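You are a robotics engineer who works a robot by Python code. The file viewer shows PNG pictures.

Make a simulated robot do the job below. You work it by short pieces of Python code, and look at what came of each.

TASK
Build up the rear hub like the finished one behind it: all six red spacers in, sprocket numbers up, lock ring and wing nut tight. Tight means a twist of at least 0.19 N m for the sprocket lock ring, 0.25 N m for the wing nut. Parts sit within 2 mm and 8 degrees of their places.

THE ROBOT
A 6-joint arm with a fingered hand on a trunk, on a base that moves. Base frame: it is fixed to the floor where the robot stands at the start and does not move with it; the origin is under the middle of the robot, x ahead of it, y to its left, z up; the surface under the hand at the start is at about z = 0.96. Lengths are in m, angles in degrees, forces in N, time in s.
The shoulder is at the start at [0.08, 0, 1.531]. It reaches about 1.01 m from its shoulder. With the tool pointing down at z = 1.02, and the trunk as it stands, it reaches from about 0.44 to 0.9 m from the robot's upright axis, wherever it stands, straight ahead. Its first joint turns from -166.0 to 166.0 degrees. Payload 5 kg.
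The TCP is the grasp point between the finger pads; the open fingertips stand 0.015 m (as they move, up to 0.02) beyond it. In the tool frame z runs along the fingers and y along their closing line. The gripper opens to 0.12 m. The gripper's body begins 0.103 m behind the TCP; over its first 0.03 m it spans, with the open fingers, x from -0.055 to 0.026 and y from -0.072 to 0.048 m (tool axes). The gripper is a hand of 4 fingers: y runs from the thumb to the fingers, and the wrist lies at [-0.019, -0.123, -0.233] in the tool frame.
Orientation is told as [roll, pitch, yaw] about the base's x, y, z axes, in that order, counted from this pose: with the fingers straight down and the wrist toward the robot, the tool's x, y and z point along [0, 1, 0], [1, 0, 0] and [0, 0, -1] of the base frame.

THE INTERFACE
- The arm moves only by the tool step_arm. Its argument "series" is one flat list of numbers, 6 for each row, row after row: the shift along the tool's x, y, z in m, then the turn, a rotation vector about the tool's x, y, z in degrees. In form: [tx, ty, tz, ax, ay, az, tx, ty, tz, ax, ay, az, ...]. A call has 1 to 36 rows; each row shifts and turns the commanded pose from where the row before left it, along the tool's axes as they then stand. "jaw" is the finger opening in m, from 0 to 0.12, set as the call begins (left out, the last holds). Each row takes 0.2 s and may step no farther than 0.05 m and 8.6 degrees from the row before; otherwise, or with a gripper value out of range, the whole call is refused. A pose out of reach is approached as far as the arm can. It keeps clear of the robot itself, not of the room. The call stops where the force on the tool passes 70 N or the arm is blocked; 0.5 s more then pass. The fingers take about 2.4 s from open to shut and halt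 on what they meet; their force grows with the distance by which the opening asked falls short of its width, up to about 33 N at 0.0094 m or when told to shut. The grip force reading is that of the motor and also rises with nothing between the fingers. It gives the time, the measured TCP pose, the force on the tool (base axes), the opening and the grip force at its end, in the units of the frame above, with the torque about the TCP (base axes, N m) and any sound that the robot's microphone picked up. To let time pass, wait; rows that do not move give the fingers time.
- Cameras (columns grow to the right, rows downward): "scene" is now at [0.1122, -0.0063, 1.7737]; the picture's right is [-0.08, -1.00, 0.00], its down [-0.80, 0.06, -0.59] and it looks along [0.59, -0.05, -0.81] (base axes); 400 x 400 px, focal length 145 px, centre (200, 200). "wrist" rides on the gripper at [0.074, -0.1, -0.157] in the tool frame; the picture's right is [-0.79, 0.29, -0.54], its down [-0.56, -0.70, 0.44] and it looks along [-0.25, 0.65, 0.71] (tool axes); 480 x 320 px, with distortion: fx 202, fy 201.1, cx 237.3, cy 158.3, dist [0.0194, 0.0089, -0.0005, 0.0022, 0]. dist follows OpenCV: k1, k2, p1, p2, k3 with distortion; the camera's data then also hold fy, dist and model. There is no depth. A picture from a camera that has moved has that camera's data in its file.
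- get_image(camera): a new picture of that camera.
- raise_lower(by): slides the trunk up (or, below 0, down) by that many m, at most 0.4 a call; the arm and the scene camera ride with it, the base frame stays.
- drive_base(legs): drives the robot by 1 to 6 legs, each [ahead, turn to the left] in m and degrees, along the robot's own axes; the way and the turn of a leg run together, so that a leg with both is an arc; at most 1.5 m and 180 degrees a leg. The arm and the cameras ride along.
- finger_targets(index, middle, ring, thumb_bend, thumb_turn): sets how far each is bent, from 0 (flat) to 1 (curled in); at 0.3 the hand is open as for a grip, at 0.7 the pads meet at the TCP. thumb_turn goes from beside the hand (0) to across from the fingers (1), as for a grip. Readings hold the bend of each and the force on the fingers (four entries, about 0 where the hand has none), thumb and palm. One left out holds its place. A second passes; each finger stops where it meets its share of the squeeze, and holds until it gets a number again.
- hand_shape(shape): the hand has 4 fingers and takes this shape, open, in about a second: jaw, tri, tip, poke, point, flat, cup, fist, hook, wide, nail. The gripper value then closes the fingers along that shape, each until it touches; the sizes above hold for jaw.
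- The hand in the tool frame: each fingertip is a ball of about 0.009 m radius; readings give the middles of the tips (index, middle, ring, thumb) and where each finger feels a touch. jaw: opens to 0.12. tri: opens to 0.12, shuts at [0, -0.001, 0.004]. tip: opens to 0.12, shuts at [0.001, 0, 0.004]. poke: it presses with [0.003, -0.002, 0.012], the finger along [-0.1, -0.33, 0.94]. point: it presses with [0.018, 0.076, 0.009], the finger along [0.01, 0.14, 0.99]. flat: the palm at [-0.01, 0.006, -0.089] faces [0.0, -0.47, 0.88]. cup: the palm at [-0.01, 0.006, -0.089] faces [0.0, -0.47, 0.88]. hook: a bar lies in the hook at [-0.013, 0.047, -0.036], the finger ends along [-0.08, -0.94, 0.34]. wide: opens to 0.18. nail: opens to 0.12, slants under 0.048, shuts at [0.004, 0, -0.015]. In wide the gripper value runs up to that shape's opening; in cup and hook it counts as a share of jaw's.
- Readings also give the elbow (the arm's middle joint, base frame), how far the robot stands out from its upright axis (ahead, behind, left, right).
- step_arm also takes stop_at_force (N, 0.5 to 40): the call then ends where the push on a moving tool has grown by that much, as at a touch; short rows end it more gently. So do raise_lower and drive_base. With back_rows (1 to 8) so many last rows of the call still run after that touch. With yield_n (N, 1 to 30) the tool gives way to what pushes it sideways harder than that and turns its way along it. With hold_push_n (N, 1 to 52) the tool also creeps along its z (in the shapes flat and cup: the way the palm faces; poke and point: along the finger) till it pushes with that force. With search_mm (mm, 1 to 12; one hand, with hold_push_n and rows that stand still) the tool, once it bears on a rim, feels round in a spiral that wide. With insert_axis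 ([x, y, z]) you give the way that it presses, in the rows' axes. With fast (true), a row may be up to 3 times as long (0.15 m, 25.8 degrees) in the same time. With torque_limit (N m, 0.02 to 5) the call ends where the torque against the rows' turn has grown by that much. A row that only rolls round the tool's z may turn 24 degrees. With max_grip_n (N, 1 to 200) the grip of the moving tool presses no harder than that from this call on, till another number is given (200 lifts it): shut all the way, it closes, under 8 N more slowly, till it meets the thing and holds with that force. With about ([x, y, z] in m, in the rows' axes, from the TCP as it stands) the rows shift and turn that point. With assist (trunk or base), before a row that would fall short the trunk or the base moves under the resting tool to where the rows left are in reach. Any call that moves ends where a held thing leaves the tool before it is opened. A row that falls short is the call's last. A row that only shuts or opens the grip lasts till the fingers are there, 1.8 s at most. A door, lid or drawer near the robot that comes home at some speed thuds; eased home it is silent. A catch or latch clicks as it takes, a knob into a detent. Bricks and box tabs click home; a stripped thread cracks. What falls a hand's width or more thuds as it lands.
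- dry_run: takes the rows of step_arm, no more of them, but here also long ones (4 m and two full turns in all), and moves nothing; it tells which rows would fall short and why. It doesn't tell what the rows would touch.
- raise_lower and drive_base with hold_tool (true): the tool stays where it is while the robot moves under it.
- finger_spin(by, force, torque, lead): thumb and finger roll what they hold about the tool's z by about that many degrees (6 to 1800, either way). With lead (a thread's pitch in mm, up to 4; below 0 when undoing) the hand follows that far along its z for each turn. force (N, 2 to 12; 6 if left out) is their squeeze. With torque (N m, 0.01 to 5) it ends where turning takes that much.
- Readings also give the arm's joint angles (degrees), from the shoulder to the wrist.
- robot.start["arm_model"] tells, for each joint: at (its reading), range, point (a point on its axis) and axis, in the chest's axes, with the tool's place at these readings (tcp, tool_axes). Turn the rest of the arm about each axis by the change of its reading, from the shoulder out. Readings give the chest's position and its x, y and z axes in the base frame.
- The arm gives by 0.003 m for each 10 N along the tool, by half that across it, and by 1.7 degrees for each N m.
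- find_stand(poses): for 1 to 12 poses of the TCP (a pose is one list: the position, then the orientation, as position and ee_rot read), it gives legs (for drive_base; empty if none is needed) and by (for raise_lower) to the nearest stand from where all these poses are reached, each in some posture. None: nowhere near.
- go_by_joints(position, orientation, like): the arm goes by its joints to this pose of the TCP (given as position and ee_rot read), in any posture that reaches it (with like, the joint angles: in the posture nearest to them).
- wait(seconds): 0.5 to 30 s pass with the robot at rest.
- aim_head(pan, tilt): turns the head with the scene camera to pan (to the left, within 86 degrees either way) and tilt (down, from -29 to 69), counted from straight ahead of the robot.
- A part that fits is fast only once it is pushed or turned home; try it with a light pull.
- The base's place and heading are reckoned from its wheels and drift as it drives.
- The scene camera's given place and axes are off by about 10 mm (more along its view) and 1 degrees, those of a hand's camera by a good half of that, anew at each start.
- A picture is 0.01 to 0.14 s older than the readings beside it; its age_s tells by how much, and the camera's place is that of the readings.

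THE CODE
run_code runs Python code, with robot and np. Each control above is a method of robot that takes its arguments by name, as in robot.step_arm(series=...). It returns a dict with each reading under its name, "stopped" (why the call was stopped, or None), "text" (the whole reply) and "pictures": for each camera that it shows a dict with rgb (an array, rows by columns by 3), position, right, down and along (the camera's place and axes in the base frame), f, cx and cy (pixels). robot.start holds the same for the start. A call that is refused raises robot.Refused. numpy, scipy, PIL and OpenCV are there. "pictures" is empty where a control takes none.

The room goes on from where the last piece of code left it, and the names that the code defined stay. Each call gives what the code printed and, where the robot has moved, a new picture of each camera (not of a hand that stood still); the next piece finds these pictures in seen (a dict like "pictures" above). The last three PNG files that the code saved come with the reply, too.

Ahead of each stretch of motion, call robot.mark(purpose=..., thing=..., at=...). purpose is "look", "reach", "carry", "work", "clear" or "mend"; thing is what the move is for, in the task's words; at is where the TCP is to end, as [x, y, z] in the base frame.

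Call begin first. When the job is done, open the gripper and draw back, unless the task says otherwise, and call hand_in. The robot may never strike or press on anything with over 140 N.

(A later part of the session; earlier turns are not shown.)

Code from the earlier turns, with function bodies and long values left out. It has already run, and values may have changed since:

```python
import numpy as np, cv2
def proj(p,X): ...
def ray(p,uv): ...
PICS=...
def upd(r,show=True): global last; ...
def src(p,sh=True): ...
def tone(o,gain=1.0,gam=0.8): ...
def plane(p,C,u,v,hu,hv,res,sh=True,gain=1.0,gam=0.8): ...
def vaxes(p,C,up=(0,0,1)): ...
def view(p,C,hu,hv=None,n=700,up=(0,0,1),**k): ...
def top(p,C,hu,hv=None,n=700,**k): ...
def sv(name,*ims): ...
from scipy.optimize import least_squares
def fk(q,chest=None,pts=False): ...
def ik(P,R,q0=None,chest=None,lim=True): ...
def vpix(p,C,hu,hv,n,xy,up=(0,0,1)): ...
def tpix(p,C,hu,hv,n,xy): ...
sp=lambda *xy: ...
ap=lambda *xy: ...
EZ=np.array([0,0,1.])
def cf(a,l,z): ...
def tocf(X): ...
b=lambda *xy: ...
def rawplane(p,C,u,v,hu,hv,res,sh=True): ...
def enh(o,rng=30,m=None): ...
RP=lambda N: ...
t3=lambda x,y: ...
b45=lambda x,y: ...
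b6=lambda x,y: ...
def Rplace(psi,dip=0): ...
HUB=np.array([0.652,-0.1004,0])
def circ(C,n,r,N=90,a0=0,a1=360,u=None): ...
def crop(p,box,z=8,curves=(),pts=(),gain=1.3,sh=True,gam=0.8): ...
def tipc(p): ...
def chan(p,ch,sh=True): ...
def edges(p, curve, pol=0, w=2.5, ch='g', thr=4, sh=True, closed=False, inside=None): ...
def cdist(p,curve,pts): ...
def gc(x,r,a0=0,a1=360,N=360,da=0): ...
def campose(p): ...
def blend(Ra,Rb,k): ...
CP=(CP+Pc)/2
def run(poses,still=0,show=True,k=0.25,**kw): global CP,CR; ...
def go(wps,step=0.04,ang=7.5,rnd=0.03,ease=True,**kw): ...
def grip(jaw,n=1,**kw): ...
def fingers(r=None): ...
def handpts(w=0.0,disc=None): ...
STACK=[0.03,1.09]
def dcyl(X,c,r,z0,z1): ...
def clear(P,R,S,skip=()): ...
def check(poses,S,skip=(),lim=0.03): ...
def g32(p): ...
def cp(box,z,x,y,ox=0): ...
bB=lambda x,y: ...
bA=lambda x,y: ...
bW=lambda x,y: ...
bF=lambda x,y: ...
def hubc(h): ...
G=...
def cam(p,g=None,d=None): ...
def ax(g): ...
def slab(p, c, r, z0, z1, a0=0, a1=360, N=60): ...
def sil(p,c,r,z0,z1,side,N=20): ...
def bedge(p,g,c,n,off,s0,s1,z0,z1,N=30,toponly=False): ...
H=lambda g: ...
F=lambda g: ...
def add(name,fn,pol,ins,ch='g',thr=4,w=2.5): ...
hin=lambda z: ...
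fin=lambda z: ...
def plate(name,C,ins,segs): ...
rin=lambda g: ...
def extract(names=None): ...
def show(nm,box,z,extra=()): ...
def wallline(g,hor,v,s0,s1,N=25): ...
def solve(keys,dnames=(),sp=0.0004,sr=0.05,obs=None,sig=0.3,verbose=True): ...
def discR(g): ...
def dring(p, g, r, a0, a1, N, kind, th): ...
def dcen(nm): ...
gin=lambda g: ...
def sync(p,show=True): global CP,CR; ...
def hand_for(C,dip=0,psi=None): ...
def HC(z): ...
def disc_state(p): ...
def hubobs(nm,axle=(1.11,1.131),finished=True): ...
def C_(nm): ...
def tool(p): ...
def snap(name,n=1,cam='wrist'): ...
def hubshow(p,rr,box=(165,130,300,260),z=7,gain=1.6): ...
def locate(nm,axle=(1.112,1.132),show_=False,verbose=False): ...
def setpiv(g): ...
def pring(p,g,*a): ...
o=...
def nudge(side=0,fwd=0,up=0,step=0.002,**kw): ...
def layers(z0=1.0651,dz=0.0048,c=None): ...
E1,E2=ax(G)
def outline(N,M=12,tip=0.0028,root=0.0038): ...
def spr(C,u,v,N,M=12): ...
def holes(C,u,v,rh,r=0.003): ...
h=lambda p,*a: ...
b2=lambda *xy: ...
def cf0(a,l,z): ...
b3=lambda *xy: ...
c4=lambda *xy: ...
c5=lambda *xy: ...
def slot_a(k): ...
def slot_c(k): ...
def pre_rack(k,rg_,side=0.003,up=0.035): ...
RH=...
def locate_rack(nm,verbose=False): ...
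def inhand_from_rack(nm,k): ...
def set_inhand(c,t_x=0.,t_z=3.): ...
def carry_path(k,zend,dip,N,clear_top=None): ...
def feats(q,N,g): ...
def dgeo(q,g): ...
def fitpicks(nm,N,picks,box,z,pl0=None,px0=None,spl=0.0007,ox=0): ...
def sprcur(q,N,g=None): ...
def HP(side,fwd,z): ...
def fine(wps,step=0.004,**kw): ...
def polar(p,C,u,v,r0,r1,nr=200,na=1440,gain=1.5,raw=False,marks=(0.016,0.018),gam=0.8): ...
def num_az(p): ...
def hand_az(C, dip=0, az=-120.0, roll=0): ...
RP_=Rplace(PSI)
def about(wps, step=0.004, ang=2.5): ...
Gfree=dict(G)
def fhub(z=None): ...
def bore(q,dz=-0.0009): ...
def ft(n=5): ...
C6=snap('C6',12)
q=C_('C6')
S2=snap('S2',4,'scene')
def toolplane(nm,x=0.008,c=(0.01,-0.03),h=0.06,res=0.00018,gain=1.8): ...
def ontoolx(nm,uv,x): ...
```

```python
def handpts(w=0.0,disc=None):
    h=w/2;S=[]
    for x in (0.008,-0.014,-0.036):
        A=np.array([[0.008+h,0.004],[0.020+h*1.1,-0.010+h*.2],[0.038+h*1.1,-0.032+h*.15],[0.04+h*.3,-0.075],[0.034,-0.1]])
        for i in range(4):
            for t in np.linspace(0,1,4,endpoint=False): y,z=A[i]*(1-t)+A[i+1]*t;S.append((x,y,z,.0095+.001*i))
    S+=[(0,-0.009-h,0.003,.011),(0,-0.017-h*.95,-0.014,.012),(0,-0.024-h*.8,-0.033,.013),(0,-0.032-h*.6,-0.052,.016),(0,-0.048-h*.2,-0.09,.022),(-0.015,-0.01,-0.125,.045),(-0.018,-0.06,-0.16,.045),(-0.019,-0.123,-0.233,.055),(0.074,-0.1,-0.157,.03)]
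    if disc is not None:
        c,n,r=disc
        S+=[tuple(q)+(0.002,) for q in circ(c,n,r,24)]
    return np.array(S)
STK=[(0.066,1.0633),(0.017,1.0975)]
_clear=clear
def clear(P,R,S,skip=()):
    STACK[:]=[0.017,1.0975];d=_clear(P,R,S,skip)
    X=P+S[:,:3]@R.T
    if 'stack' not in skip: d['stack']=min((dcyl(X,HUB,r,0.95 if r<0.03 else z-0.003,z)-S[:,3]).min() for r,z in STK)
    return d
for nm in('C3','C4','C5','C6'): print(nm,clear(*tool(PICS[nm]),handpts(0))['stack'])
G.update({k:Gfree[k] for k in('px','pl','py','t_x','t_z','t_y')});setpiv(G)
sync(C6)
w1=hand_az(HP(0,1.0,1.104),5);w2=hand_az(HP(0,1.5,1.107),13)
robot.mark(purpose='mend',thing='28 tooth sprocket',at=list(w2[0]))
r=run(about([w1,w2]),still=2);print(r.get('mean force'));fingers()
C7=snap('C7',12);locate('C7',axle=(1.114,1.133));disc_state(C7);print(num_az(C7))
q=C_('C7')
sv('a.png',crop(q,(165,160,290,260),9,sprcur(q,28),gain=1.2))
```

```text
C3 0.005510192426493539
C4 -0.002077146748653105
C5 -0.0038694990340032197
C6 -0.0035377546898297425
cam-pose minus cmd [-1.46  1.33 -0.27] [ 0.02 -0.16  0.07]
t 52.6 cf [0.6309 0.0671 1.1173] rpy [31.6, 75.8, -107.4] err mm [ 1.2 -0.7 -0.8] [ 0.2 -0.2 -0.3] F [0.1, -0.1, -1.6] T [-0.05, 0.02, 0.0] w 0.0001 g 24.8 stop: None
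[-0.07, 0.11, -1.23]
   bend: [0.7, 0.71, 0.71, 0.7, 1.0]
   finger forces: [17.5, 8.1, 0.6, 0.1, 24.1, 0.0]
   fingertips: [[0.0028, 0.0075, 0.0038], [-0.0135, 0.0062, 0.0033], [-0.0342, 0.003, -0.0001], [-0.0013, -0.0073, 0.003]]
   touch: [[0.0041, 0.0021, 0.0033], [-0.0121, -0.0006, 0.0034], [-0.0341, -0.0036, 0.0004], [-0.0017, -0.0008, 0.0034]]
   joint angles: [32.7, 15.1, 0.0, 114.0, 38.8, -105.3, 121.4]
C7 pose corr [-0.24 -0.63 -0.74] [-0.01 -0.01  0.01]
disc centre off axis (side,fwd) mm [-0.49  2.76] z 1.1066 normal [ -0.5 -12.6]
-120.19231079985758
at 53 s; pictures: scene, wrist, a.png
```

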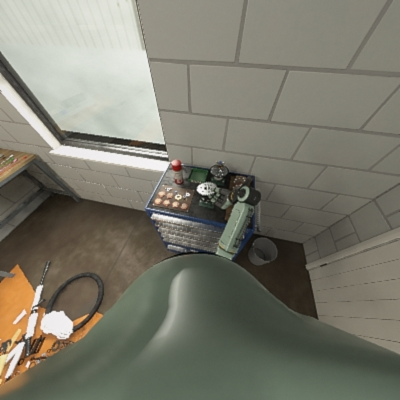

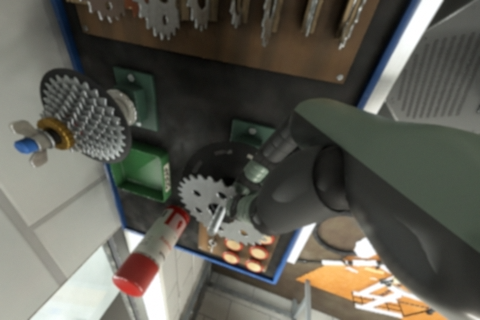

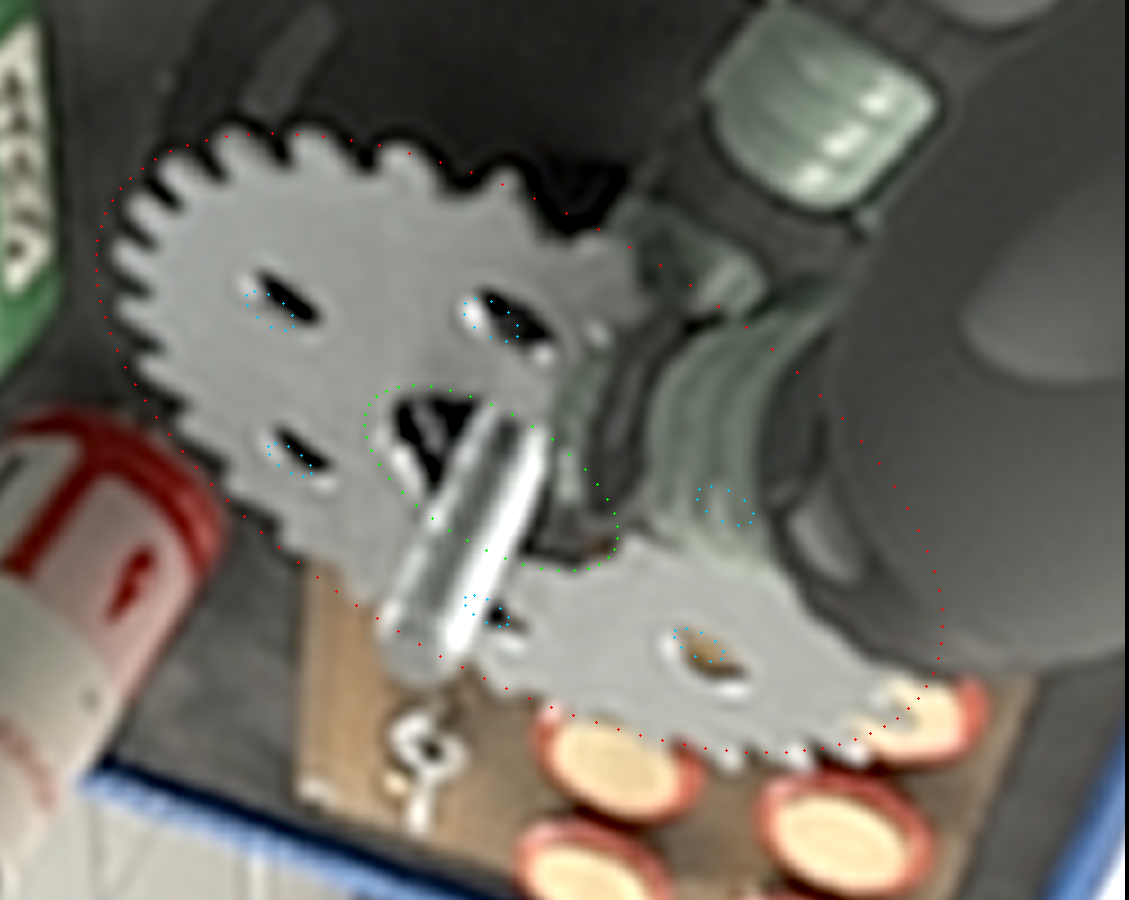

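```python
RT=0.0026
def sprpts(q,N,g):
    c,u,v,n=dgeo(q,g);w=np.cross(-n,u)
    f=lambda r,A:c+r*(np.cos(A)[:,None]*u+np.sin(A)[:,None]*w)
    return c,n,f(RH.get(N,0.02),np.radians(np.arange(30,360,60)))-n*0.0008,f(RP(N)+RT,np.radians(-90+(np.arange(N)+.5)*360/N))
def fitpicks(nm,N,picks,box,z,pl0=None,px0=None,spl=0.001,spx=0.002,ox=0):
    q=C_(nm);pl0=G['pl'] if pl0 is None else pl0;px0=G['px'] if px0 is None else px0
    keys=['px','pl','py','t_x','t_z','t_y'];sc_=np.array([.001]*3+[1.]*3)
    P={k:np.array([cp(box,z,x,y,ox) for kk,x,y in picks if kk==k]).reshape(-1,2) for k in'htb'}
    best=None
    for ty in(-3,0,3):
      x0=np.array([G[k] for k in keys]);x0[5]+=ty
      def res(y,phase):
        g=dict(G);g.update(zip(keys,x0+y*sc_));c,n,Hh,Tt=sprpts(q,N,g);e=[]
        f=proj(q,Hh)
        for uv in P['h']:
            d=f-uv;e+=list(d[np.argmin((d**2).sum(1))]/0.4)
        if phase:
            f=proj(q,Tt)
            for uv in P['t']:
                d=f-uv;e+=list(d[np.argmin((d**2).sum(1))]/0.6)
        elif len(P['t']): e+=list(cdist(q,circ(c,n,RP(N)+RT,360),P['t'])/0.5)
        if len(P['b']): e+=list(cdist(q,circ(c-n*0.0009,n,0.0175,180),P['b'])/0.5)
        return np.r_[e,(g['pl']-pl0)/spl,(g['px']-px0)/spx,(g['py']-0.0008)/0.0008,g['t_y']/6]
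      o=least_squares(res,np.zeros(6),loss='soft_l1',args=(False,));o=least_squares(res,o.x,loss='soft_l1',args=(True,))
      if best is None or o.cost<best[0]: best=(o.cost,x0+o.x*sc_,o.fun)
    G.update(zip(keys,best[1]));setpiv(G)
    print({k:round(float(G[k]),4) for k in keys},'cost',round(best[0],1),'res',best[2].round(1))
def sprcur(q,N,g=None):
    g=g or G;c,u,v,n=dgeo(q,g);w=np.cross(-n,u);a=np.arange(0,360,360/N/8);ph=((a+90)*N/360)%1
    r=RP(N)-0.0035+(RT+0.0035)*(1-abs(ph-.5)*2)**1.3
    out=[c-n*.0009+r[:,None]*(np.cos(np.radians(a))[:,None]*u+np.sin(np.radians(a))[:,None]*w),bore(q)[::3]]
    if N>=18: out.append(holes(c-n*.0009,u,v,RH[N],0.004))
    return out
T_=lambda *a:[('t',a[i],a[i+1]) for i in range(0,len(a),2)]
H_=lambda *a:[('h',a[i],a[i+1]) for i in range(0,len(a),2)]
fitpicks('C7',28,H_(280,302,512,325,296,455,493,622,706,662)+T_(510,170,400,146,305,130,228,128,162,156,125,200,112,248,116,305,133,372,218,497,282,548,502,692,735,770,800,772,862,762),(165,160),9)
disc_state(C7);print(num_az(C7))
sv('a.png',crop(q,(165,160,290,260),9,sprcur(q,28),gain=1.2))
```

```text
{'px': -0.0022, 'pl': 0.0407, 'py': 0.0011, 't_x': -0.331, 't_z': 9.4721, 't_y': 0.249} cost 10.9 res [ 2.1  1.5  0.2 -0.3  0.2  1.2 -1.4 -0.8 -1.2 -0.6 -0.2  1.1 -0.1 -1.  -0.5 -0.6 -1.   1.1  0.3  0.5  0.3 -0.4 -0.2 -0.1 -0.2 -0.   0.6 -1.1  0.6 -1.3 -0.4
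  0.3 -0.9  1.  -0.2  0.3  1.   0.2  1.  -0.3 -0.9 -0.7  0.3  0. ]
disc centre off axis (side,fwd) mm [-1.89  1.99] z 1.1071 normal [ -2.4 -12.2]
-121.65012775968002
at 53 s; pictures: a.png
```

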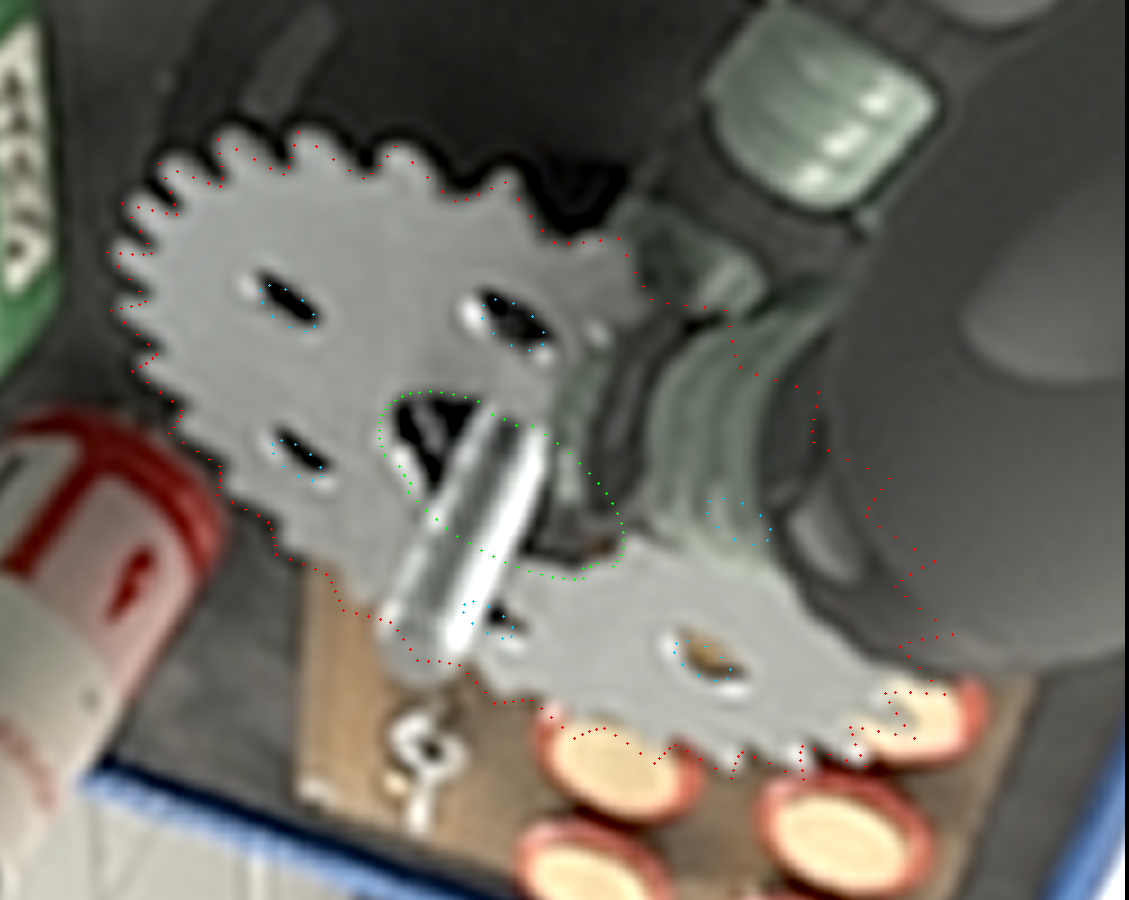

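```python
G['pl']=0.0412;G['px']=-0.0024;setpiv(G)
sync(C7)
robot.mark(purpose='work',thing='28 tooth sprocket',at=list(hand_az(HP(0,0,1.093),9)[0]))
r=run(about([hand_az(HP(0,2.5,1.104),13),hand_az(HP(0,2.3,1.0992),13)]),still=0,stop_at_force=3)
if not r['stopped']:
    r=run(about([hand_az(HP(0,-1.5,1.0988),13)],step=0.001),still=2,stop_at_force=3)
print(r.get('mean force'));fingers()
C8=snap('C8',12);locate('C8');disc_state(C8);print(num_az(C8))
q=C_('C8')
def both(q,N,name='a.png',box=(165,160,290,260),z=7):
    c_=proj(q,HC(G['z3']))
    sv(name,crop(q,box,z,sprcur(q,N),gain=1.2),crop(q,(c_[0]-22,c_[1]-22,c_[0]+22,c_[1]+22),14,[fhub()[::3]],gain=1.6))
both(q,28)
```

```text
cam-pose minus cmd [ 0.17  1.46 -0.49] [ 0.21 -0.14 -0.13]
t 53.9 cf [0.633  0.0647 1.1117] rpy [35.5, 74.1, -101.2] err mm [-0.1 -2.5  1.5] [-0.1  0.2  0.3] F [-0.6, 0.0, -1.0] T [-0.05, 0.02, -0.02] w 0.0001 g 25.3 stop: None
t 55.3 cf [0.6325 0.0645 1.1094] rpy [35.6, 74.0, -101.4] err mm [ 2.1 -0.  -0.4] [-0.2  0.2 -0. ] F [1.0, 0.2, -1.1] T [-0.03, -0.01, -0.02] w 0.0001 g 24.8 stop: None
[0.62, 0.43, -0.79]
   bend: [0.7, 0.71, 0.71, 0.7, 1.0]
   finger forces: [16.6, 7.7, 0.9, 0.0, 23.9, 0.0]
   fingertips: [[0.0028, 0.0075, 0.0038], [-0.0135, 0.0062, 0.0033], [-0.0351, 0.0024, 0.0004], [-0.0013, -0.0073, 0.003]]
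   touch: [[0.0042, 0.0026, 0.0041], [-0.0117, 0.0003, 0.0034], [-0.0346, -0.0038, 0.0001], [-0.002, -0.0015, 0.0034]]
   joint angles: [33.1, 15.3, 0.0, 112.6, 38.4, -105.0, 117.3]
C8 pose corr [ 2.11 -0.9   0.72] [-0.02 -0.15 -0.01]
disc centre off axis (side,fwd) mm [-0.29  0.  ] z 1.0977 normal [ -0.  -13.1]
-119.85558998251264
at 55 s; pictures: scene, wrist, a.png
```

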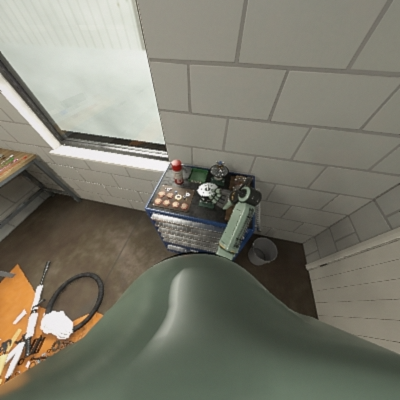

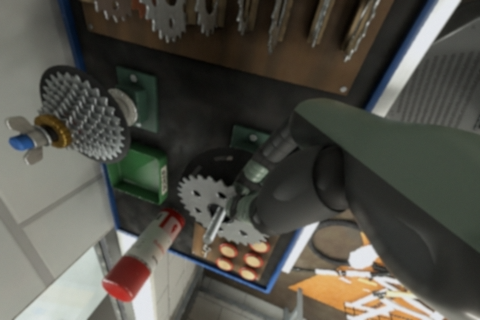

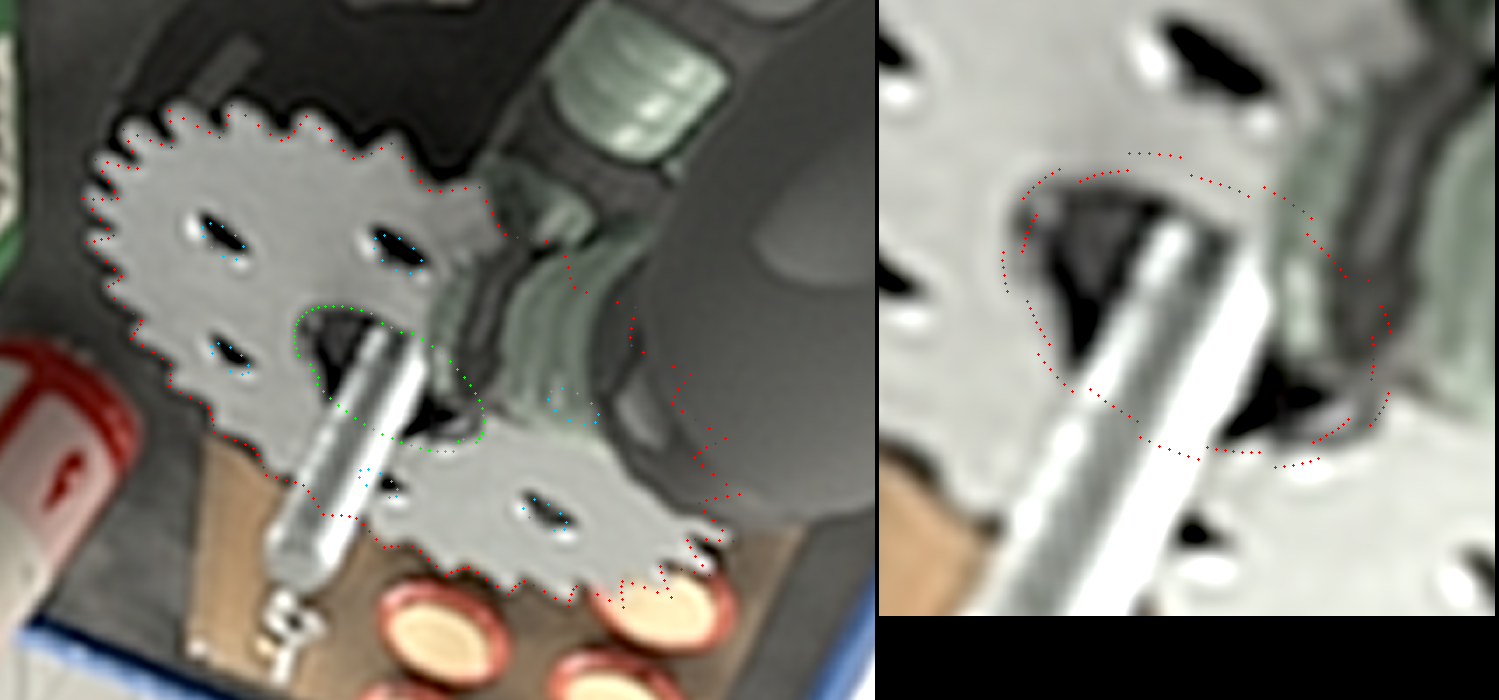

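```python
sync(C8)
ws=[hand_az(HP(0,-0.7,1.0955),9),hand_az(HP(0,-0.7,1.0925),8.5)]
print([clear(*w,handpts(0))['stack'] for w in ws])
r=run(about(ws,step=0.002,ang=2),still=2,stop_at_force=4)
print(r.get('mean force'));fingers()
C9=snap('C9',12);locate('C9');disc_state(C9);print(num_az(C9))
q=C_('C9');both(q,28)
```

```text
cam-pose minus cmd [ 0.5   1.19 -0.81] [-0.1   0.1   0.16]
[np.float64(0.002849705359047475), np.float64(-0.0005989778605298562)]
t 57.4 cf [0.6315 0.0605 1.103 ] rpy [49.9, 77.5, -87.5] err mm [-0.2 -3.6  2.9] [-0.  -0.2 -0. ] F [0.9, 0.5, 2.9] T [0.01, -0.05, 0.02] w 0.0001 g 25.4 stop: stopped in row 7: the force on the tool changed by as much as was asked; the commanded pose now lies on the row's line, as far along as the tool got
[0.91, 0.92, 2.65]
   bend: [0.7, 0.71, 0.71, 0.7, 1.0]
   finger forces: [15.5, 6.8, 1.5, 0.0, 25.3, 0.1]
   fingertips: [[0.0028, 0.0075, 0.0038], [-0.0135, 0.0062, 0.0033], [-0.0351, 0.0024, 0.0004], [-0.0013, -0.0073, 0.003]]
   touch: [[0.0042, 0.0016, 0.0033], [-0.0118, 0.0003, 0.0031], [-0.0343, -0.004, -0.0008], [-0.0017, -0.0007, 0.0044]]
   joint angles: [35.0, 13.0, 0.0, 111.0, 42.6, -100.2, 114.7]
C9 pose corr [-0.1  -0.55 -0.24] [-0.06 -0.09  0.03]
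disc centre off axis (side,fwd) mm [ 0.51 -1.71] z 1.0944 normal [ 0.2 -8.4]
-120.00783051990292
at 57 s; pictures: scene, wrist, a.png
```

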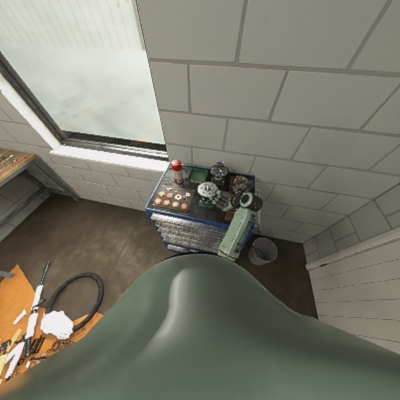

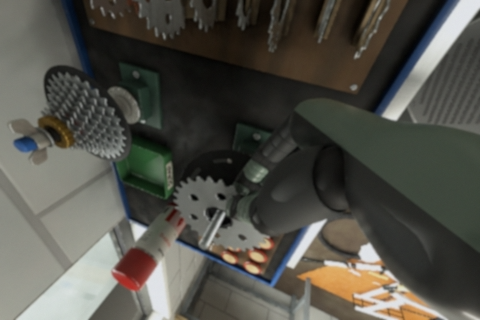

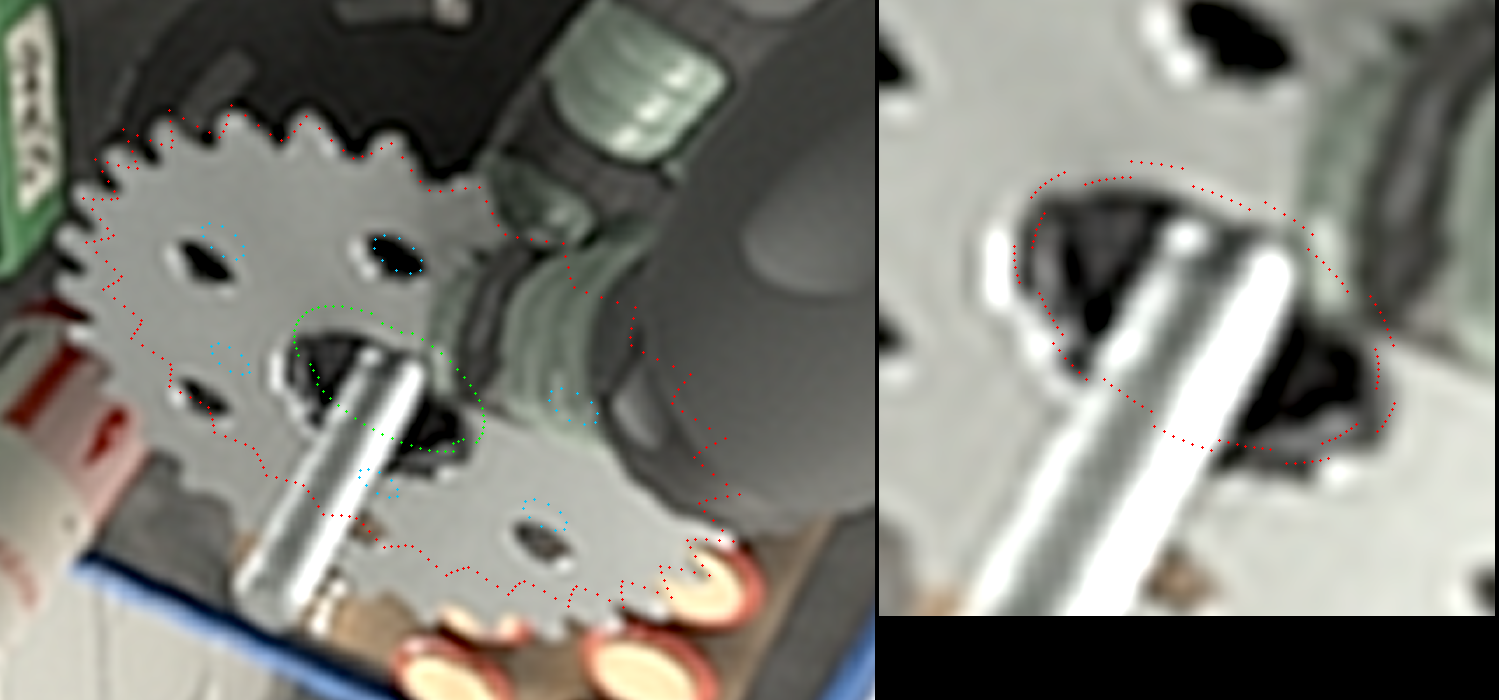

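```python
Gfree=dict(G)
G.update(t_x=8.)
fitpicks('C9',28,H_(200,265,389,257,202,400,541,543)+T_(392,133,306,115,228,114,160,124,105,153,72,190,57,232,58,280,178,487,555,637,610,632,668,618),(165,160),7)
disc_state(C9);print(num_az(C9))
sv('a.png',crop(q,(165,160,290,260),6,sprcur(q,28),gain=1.2),crop(q,(195,197,240,242),16,[bore(q),fhub()[::2]],gain=1.6))
q7=C_('C7')
sv('b.png',plane(C_('C9'),cf(0.62,-0.097,1.0),-E2,-E1,0.05,0.07,0.00016,gain=1.5),crop(q7,(190,0,380,70),4.5,gain=1.4))
```

```text
{'px': -0.002, 'pl': 0.0415, 'py': 0.0009, 't_x': 6.9597, 't_z': 9.0956, 't_y': 0.1315} cost 8.4 res [ 1.1  0.8  0.6  1.7  0.1  0.7 -2.5 -0.7  0.3  0.6 -0.2 -0.2 -0.8 -1.  -0.6 -0.5  0.3 -1.1  0.  -1.  -0.4 -0.2 -0.7  0.3  0.9 -0.2  0.3  0.7  1.3  0.3 -0.3
 -0.8  0.3  0.2  0.1  0. ]
disc centre off axis (side,fwd) mm [ 0.36 -0.96] z 1.0998 normal [ 0.6 -1.1]
-119.47188296675591
at 57 s; pictures: a.png, b.png
```

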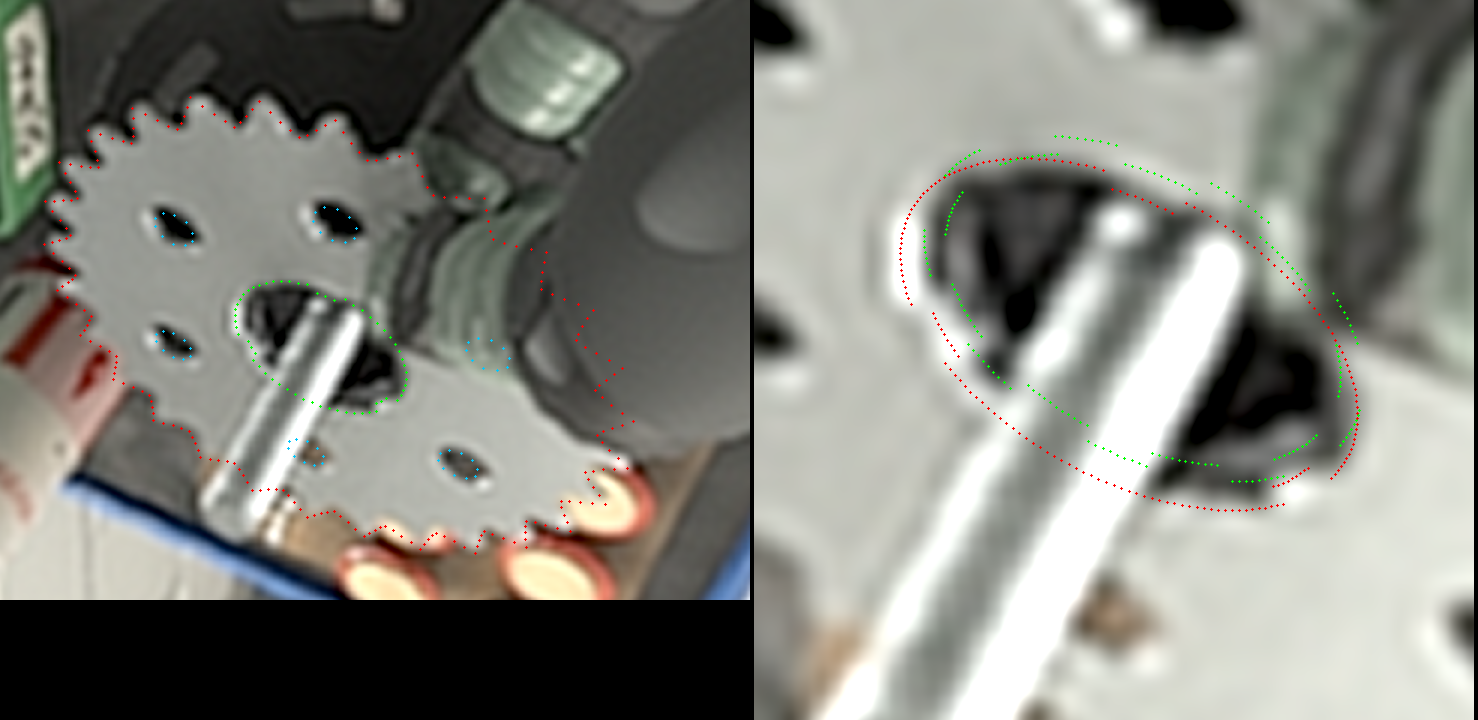

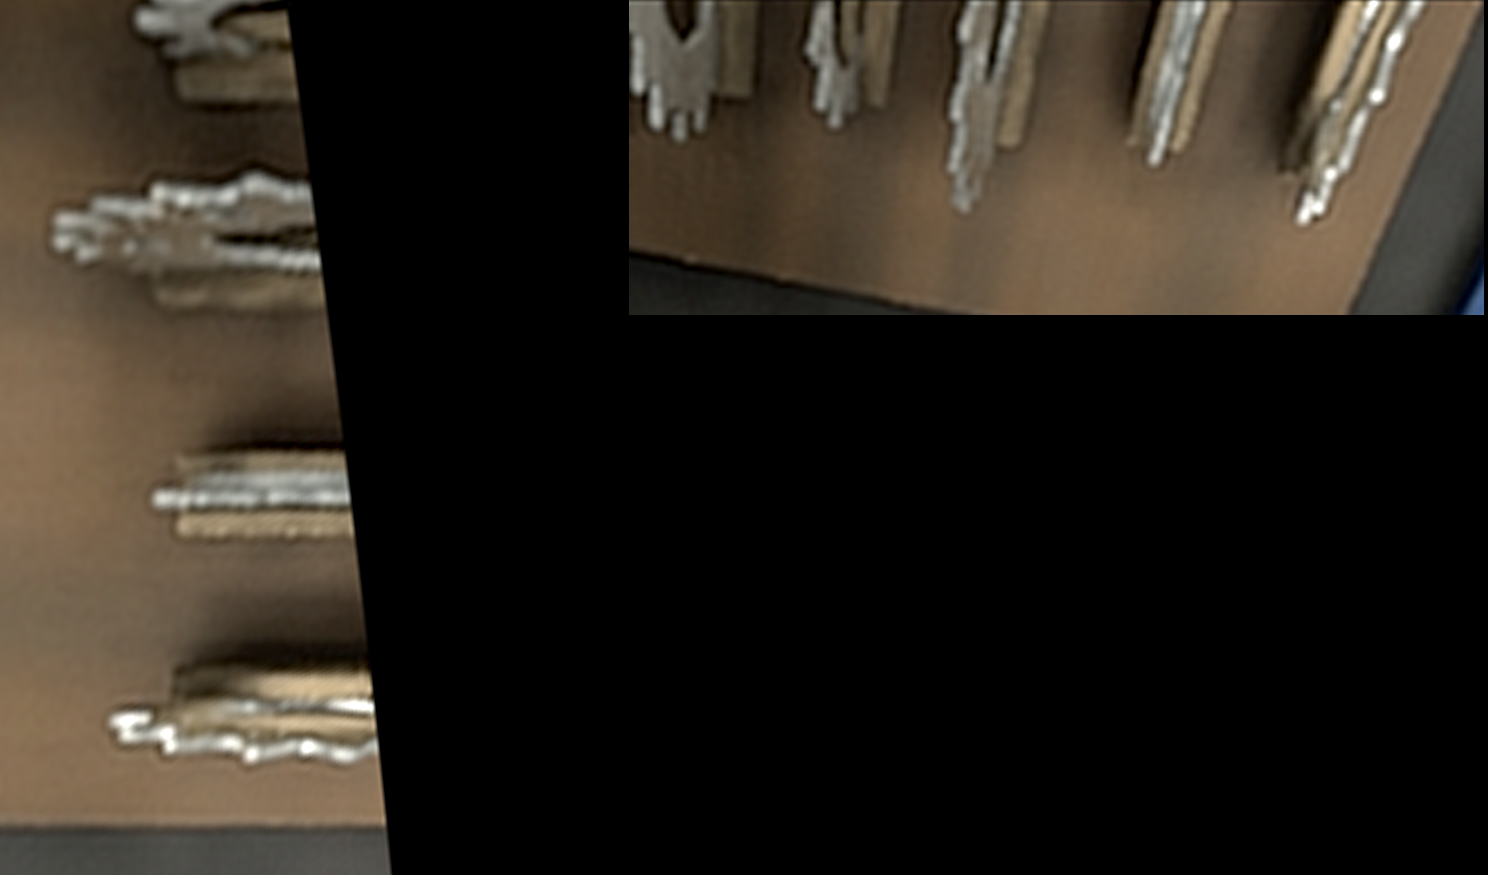

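```python
def cyl(p,r,z0,z1,a0,a1,gain=3,na=1200,nz=240,sig=None):
    a=np.radians(np.linspace(a0,a1,na));z=np.linspace(z1,z0,nz)
    X=HC(0)+r*(np.cos(a)[None,:,None]*E1+np.sin(a)[None,:,None]*E2)+z[:,None,None]*EZ
    uv=proj(p,X).astype(np.float32);o=cv2.remap(src(p),uv[...,0],uv[...,1],cv2.INTER_CUBIC)
    im=np.ascontiguousarray(tone(o,gain,1.0))
    for d in range(-360,360,10):
        if a0<=d<=a1:
            x=int((d-a0)/(a1-a0)*(na-1));cv2.line(im,(x,0),(x,8),(255,255,0),1)
            if d%20==10: cv2.putText(im,str(d),(x-12,20),0,0.4,(255,255,0),1)
    return im,o
i1,o1=cyl(C_('B1'),0.0165,1.056,1.100,-190,-30);i2,o2=cyl(C_('B6'),0.0165,1.060,1.100,-190,-30)
sv('a.png',np.vstack([i1,i2]))
import matplotlib;matplotlib.use('Agg');import matplotlib.pyplot as plt
fig,axs=plt.subplots(3,1,figsize=(14,9))
axs[0].plot(np.linspace(-190,-30,1200),o1[50:180].mean((0,2)));axs[0].plot(np.linspace(-190,-30,1200),o2[50:180].mean((0,2)));axs[0].set_ylim(10,60);axs[0].set_xticks(range(-190,-29,10));axs[0].grid()
o=polar(C_('A1'),HC(1.0975),E1,E2,0.0157,0.0167,10,raw=True);axs[1].plot(np.arange(1440)/4-180,o.mean((0,2)));axs[1].set_xticks(range(-170,181,20));axs[1].grid()
o=polar(C_('A1'),HC(1.061),E1,E2,0.0160,0.0170,10,raw=True);axs[2].plot(np.arange(1440)/4-180,o.mean((0,2)));axs[2].set_xticks(range(-170,181,20));axs[2].grid()
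plt.tight_layout();plt.savefig('b.png',dpi=90)
sv('c.png',plane(C_('A1'),HC(1.09),-E2,-E1,0.024,0.024,0.00005,gain=1.9,gam=1.0))
```

```text
Traceback (most recent call last):
  File "code62", line 14, in <module>
    import matplotlib;matplotlib.use('Agg');import matplotlib.pyplot as plt
    ^^^^^^^^^^^^^^^^^
ModuleNotFoundError: No module named 'matplotlib'
at 57 s; pictures: a.png
```

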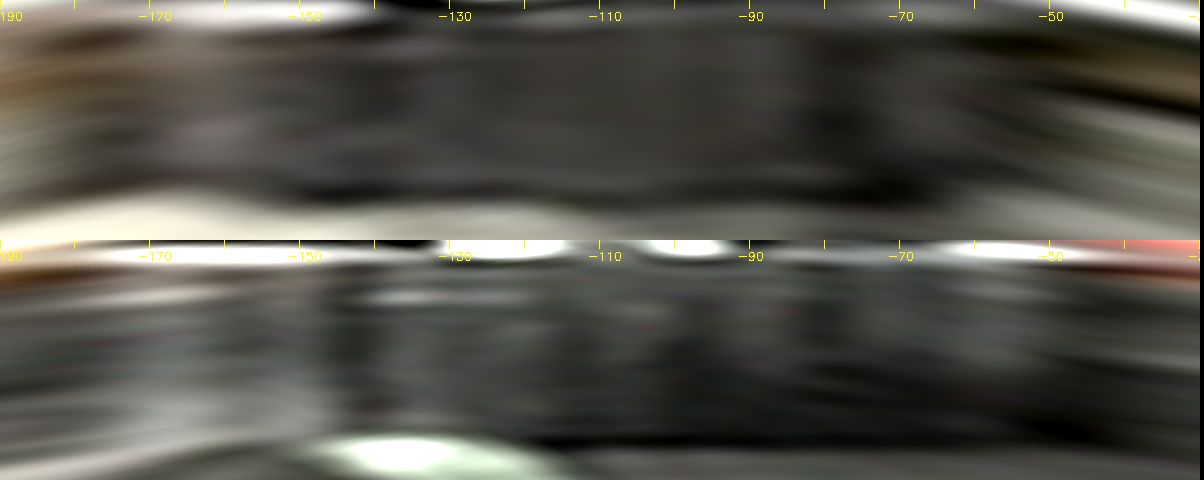

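```python
def plot(ys,x0,x1,W=1440,Hh=260,step=20,off=10):
    im=np.full((Hh,W,3),255,np.uint8);lo=min(y.min() for y in ys);hi=max(y.max() for y in ys)
    for d in range(-350,360,step):
        if x0<=d<=x1: x=int((d-x0)/(x1-x0)*(W-1));im[:,x]=200;cv2.putText(im,str(d),(x-12,12),0,.4,(0,0,0),1)
    for y,c in zip(ys,[(255,0,0),(0,0,255),(0,160,0),(0,0,0)]):
        pts=np.c_[np.linspace(0,W-1,len(y)),Hh-5-(y-lo)/(hi-lo)*(Hh-25)].astype(np.int32);cv2.polylines(im,[pts],False,c,1)
    return im
qa=C_('A1')
ys=[polar(qa,HC(1.0975),E1,E2,r-.0003,r+.0003,5,raw=True).mean((0,2)) for r in(0.0155,0.0163,0.017)]
ys2=[polar(qa,HC(1.061),E1,E2,r-.0003,r+.0003,5,raw=True).mean((0,2)) for r in(0.0158,0.0166,0.0174)]
sv('b.png',np.vstack([plot(ys,-180,180),plot(ys2,-180,180)]))
sv('c.png',plane(qa,HC(1.09),-E2,-E1,0.024,0.024,0.00005,gain=1.9,gam=1.0))
```

```text
at 57 s; pictures: b.png, c.png
```

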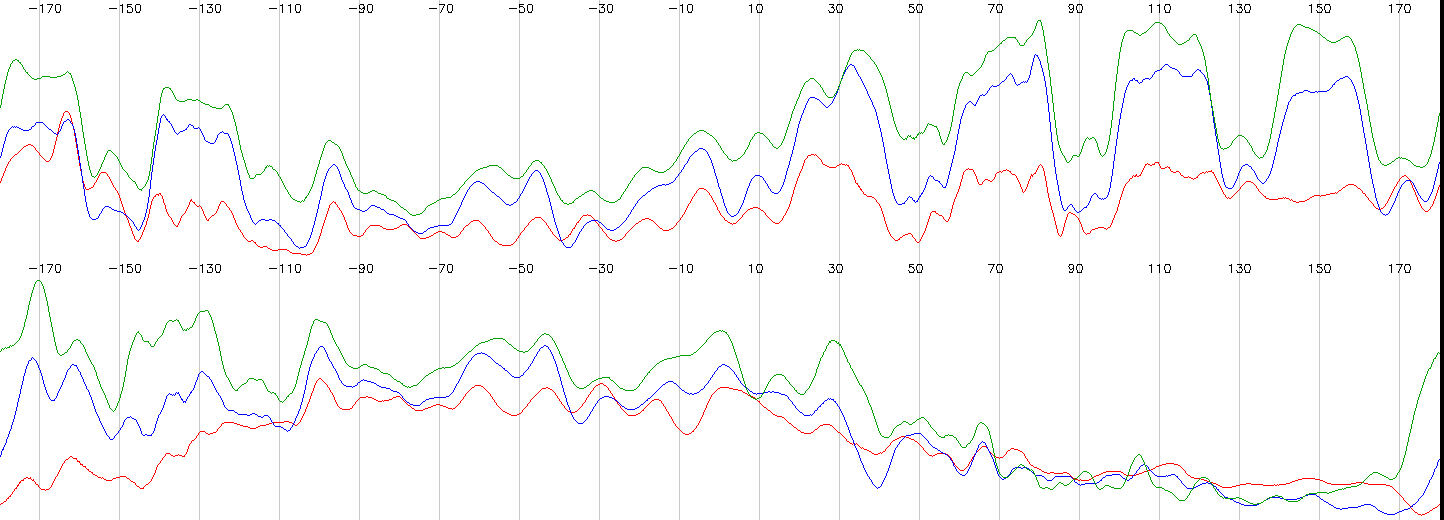

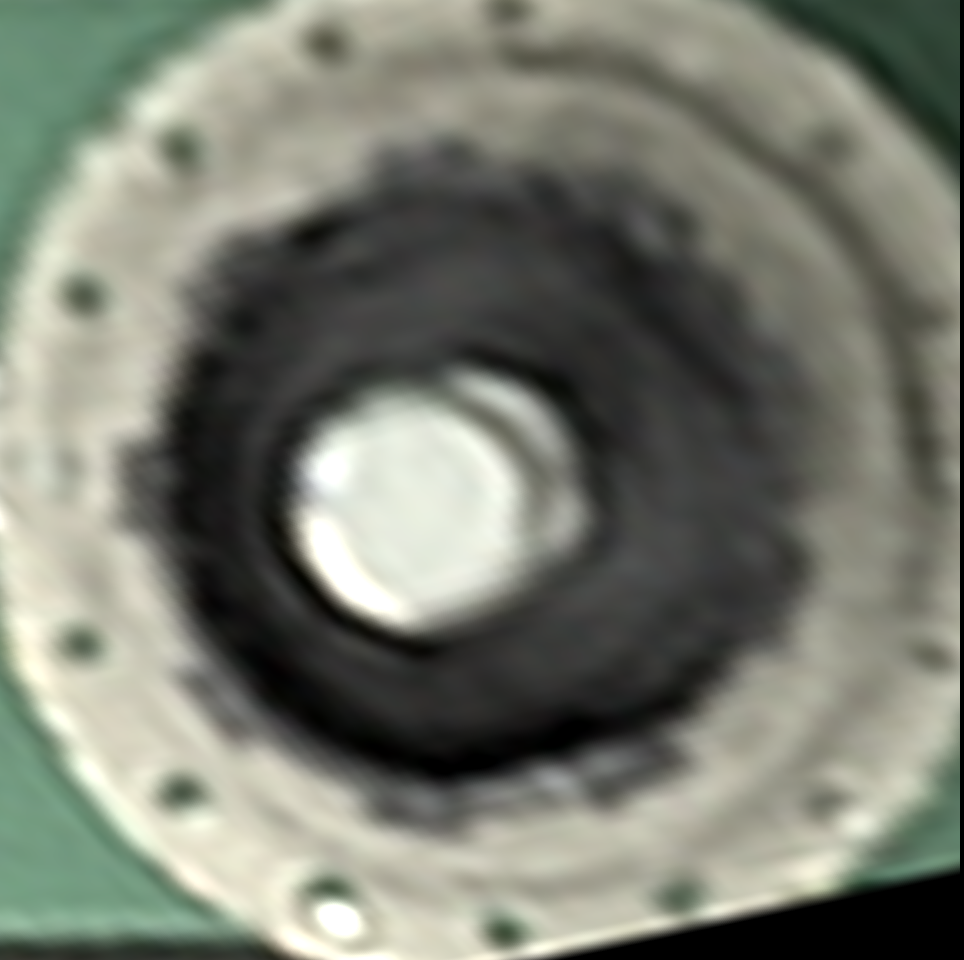

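```python
G9=dict(G);G.update({k:Gfree[k] for k in('px','pl','py','t_x','t_z','t_y')});setpiv(G)
sync(C9)
r=nudge(0.6,-2.2,0.5,step=0.0005,still=2);print(r.get('mean force'));fingers()
C10=snap('C10',12);locate('C10');disc_state(C10);print(num_az(C10))
print('moved',(RP_.T@(tool(C10)[0]-tool(C9)[0])*1000).round(2))
q=C_('C10');both(q,28)
```

```text
cam-pose minus cmd [-0.25  2.53 -1.1 ] [-0.12 -0.03  0.06]
t 58.9 cf [0.6329 0.0607 1.1022] rpy [48.7, 77.3, -88.5] err mm [ 3.  -0.8 -0.2] [-0.1  0.3  0.1] F [-0.6, 2.8, -1.4] T [-0.02, 0.08, 0.08] w 0.0001 g 25.7 stop: None
[-0.52, 2.36, -1.8]
   bend: [0.7, 0.71, 0.71, 0.7, 1.0]
   finger forces: [17.0, 7.4, 0.9, 0.0, 23.2, 0.0]
   fingertips: [[0.0028, 0.0075, 0.0038], [-0.0135, 0.0062, 0.0033], [-0.0351, 0.0024, 0.0004], [-0.0013, -0.0073, 0.003]]
   touch: [[0.005, 0.0018, 0.0045], [-0.0116, -0.0003, 0.0041], [-0.0345, -0.0039, -0.0004], [-0.0018, -0.002, 0.003]]
   joint angles: [35.1, 13.2, 0.0, 110.8, 42.5, -100.4, 114.7]
C10 pose corr [-0.26 -0.82  0.08] [-0.06 -0.09 -0.01]
disc centre off axis (side,fwd) mm [ 1.37 -2.38] z 1.0937 normal [ 0.1 -8.5]
-119.96528890228564
moved [ 0.9   0.57 -0.65]
at 59 s; pictures: scene, wrist, a.png
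```

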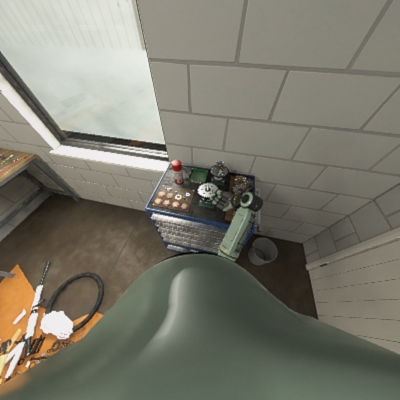

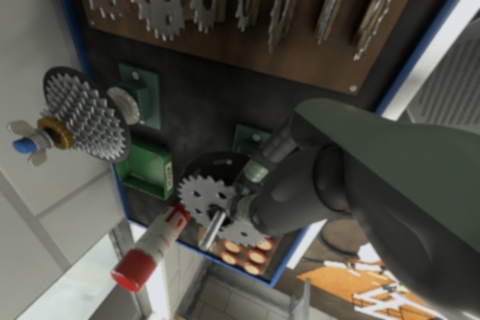

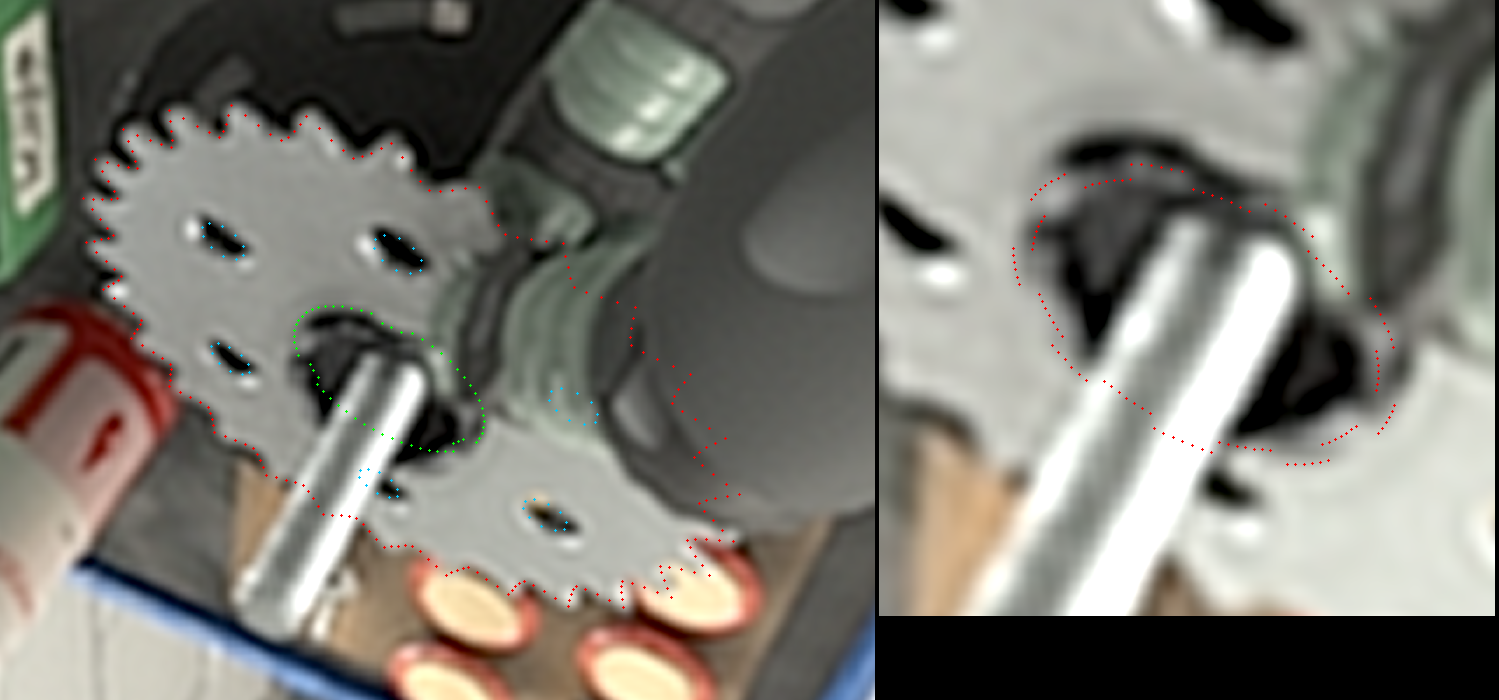

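```python
sync(C10)
r=nudge(-0.7,0.5,-1.0,step=0.002)
robot.mark(purpose='clear',thing='28 tooth sprocket',at=list(CP-RP_[:,2]*0.04))
r=upd(robot.finger_targets(thumb_bend=0.6));fingers()
C11=snap('C11',4)
r=nudge(0,-38,2,step=0.012,stop_at_force=5);print(r['text'][-400:])
C12=snap('C12',8);locate('C12',axle=(1.105,1.13))
def stackshow(nm,items,z=6,h=65,gain=1.3):
    q=C_(nm);c_=proj(q,HC(1.08));return crop(q,(c_[0]-h,c_[1]-h,c_[0]+h,c_[1]+h),z,[circ(HC(zz),EZ,rr,max(30,int(rr*1500))) for rr,zz in items],gain=gain)
sv('a.png',crop(C11,(165,150,290,270),6,gain=1.2),stackshow('C12',[(0.066,1.0633),(0.0593,1.0651),(0.017,1.0975)]))
```

```text
cam-pose minus cmd [ 1.35  0.82 -1.07] [-0.02  0.2   0.03]
t 59.4 cf [0.6325 0.0608 1.1019] rpy [49.2, 77.3, -88.3] err mm [ 1.3 -2.3  1.6] [-0.1 -0.  -0.2] F [1.3, 2.0, -1.1] T [-0.03, 0.0, 0.01] w 0.0001 g 25.0 stop: None
t 60.4 P [0.6194, -0.1355, 1.1022] rpy [49.2, 77.4, -88.2] F [0.0, 1.0, 0.2] T [-0.01, -0.04, 0.0] w 0.0178 g 0.1 stop: None
   shape: fingers
   bend: [0.7, 0.71, 0.71, 0.6, 1.0]
   finger forces: [0.0, 0.1, 0.0, 0.1, 0.0, 0.0]
   fingertips: [[0.0028, 0.0075, 0.0038], [-0.0135, 0.0062, 0.0033], [-0.0351, 0.0024, 0.0004], [-0.0018, -0.0241, 0.0031]]
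   joint angles: [35.2, 13.0, 0.0, 111.0, 42.6, -100.4, 114.6]
t 62.3 cf [0.612  0.027  1.1036] rpy [49.2, 77.4, -88.2] err mm [-0.4 -2.7  1.3] [ 0.  -0.  -0.1] F [-0.9, -0.4, -0.1] T [0.0, -0.01, 0.0] w 0.018 g 0.1 stop: None
, 12.2, 0.0, 112.4, 44.9, -103.7, 112.0]
elbow: [0.1719, -0.0808, 1.0928]
joints allow a turn about the tool's z of: [20.0, -210.0]
trunk travel left (down, up): [-0.761, 0.079]
robot x, y, heading: [0.0015, -0.0032, 0.1]
stands out: [0.61, 0.296, 0.338, 0.339]
chest position: [0.0, -0.0001, 1.4818]
chest axes: [[1.0, 0.0, 0.0], [0.0, 1.0, 0.0002], [0.0, -0.0002, 1.0]]
head pan, tilt: [-4.4, 53.8]
C12 pose corr [-1.14 -0.09 -1.12] [-0.06  0.01  0.09]
at 62 s; pictures: scene, wrist, a.png
```

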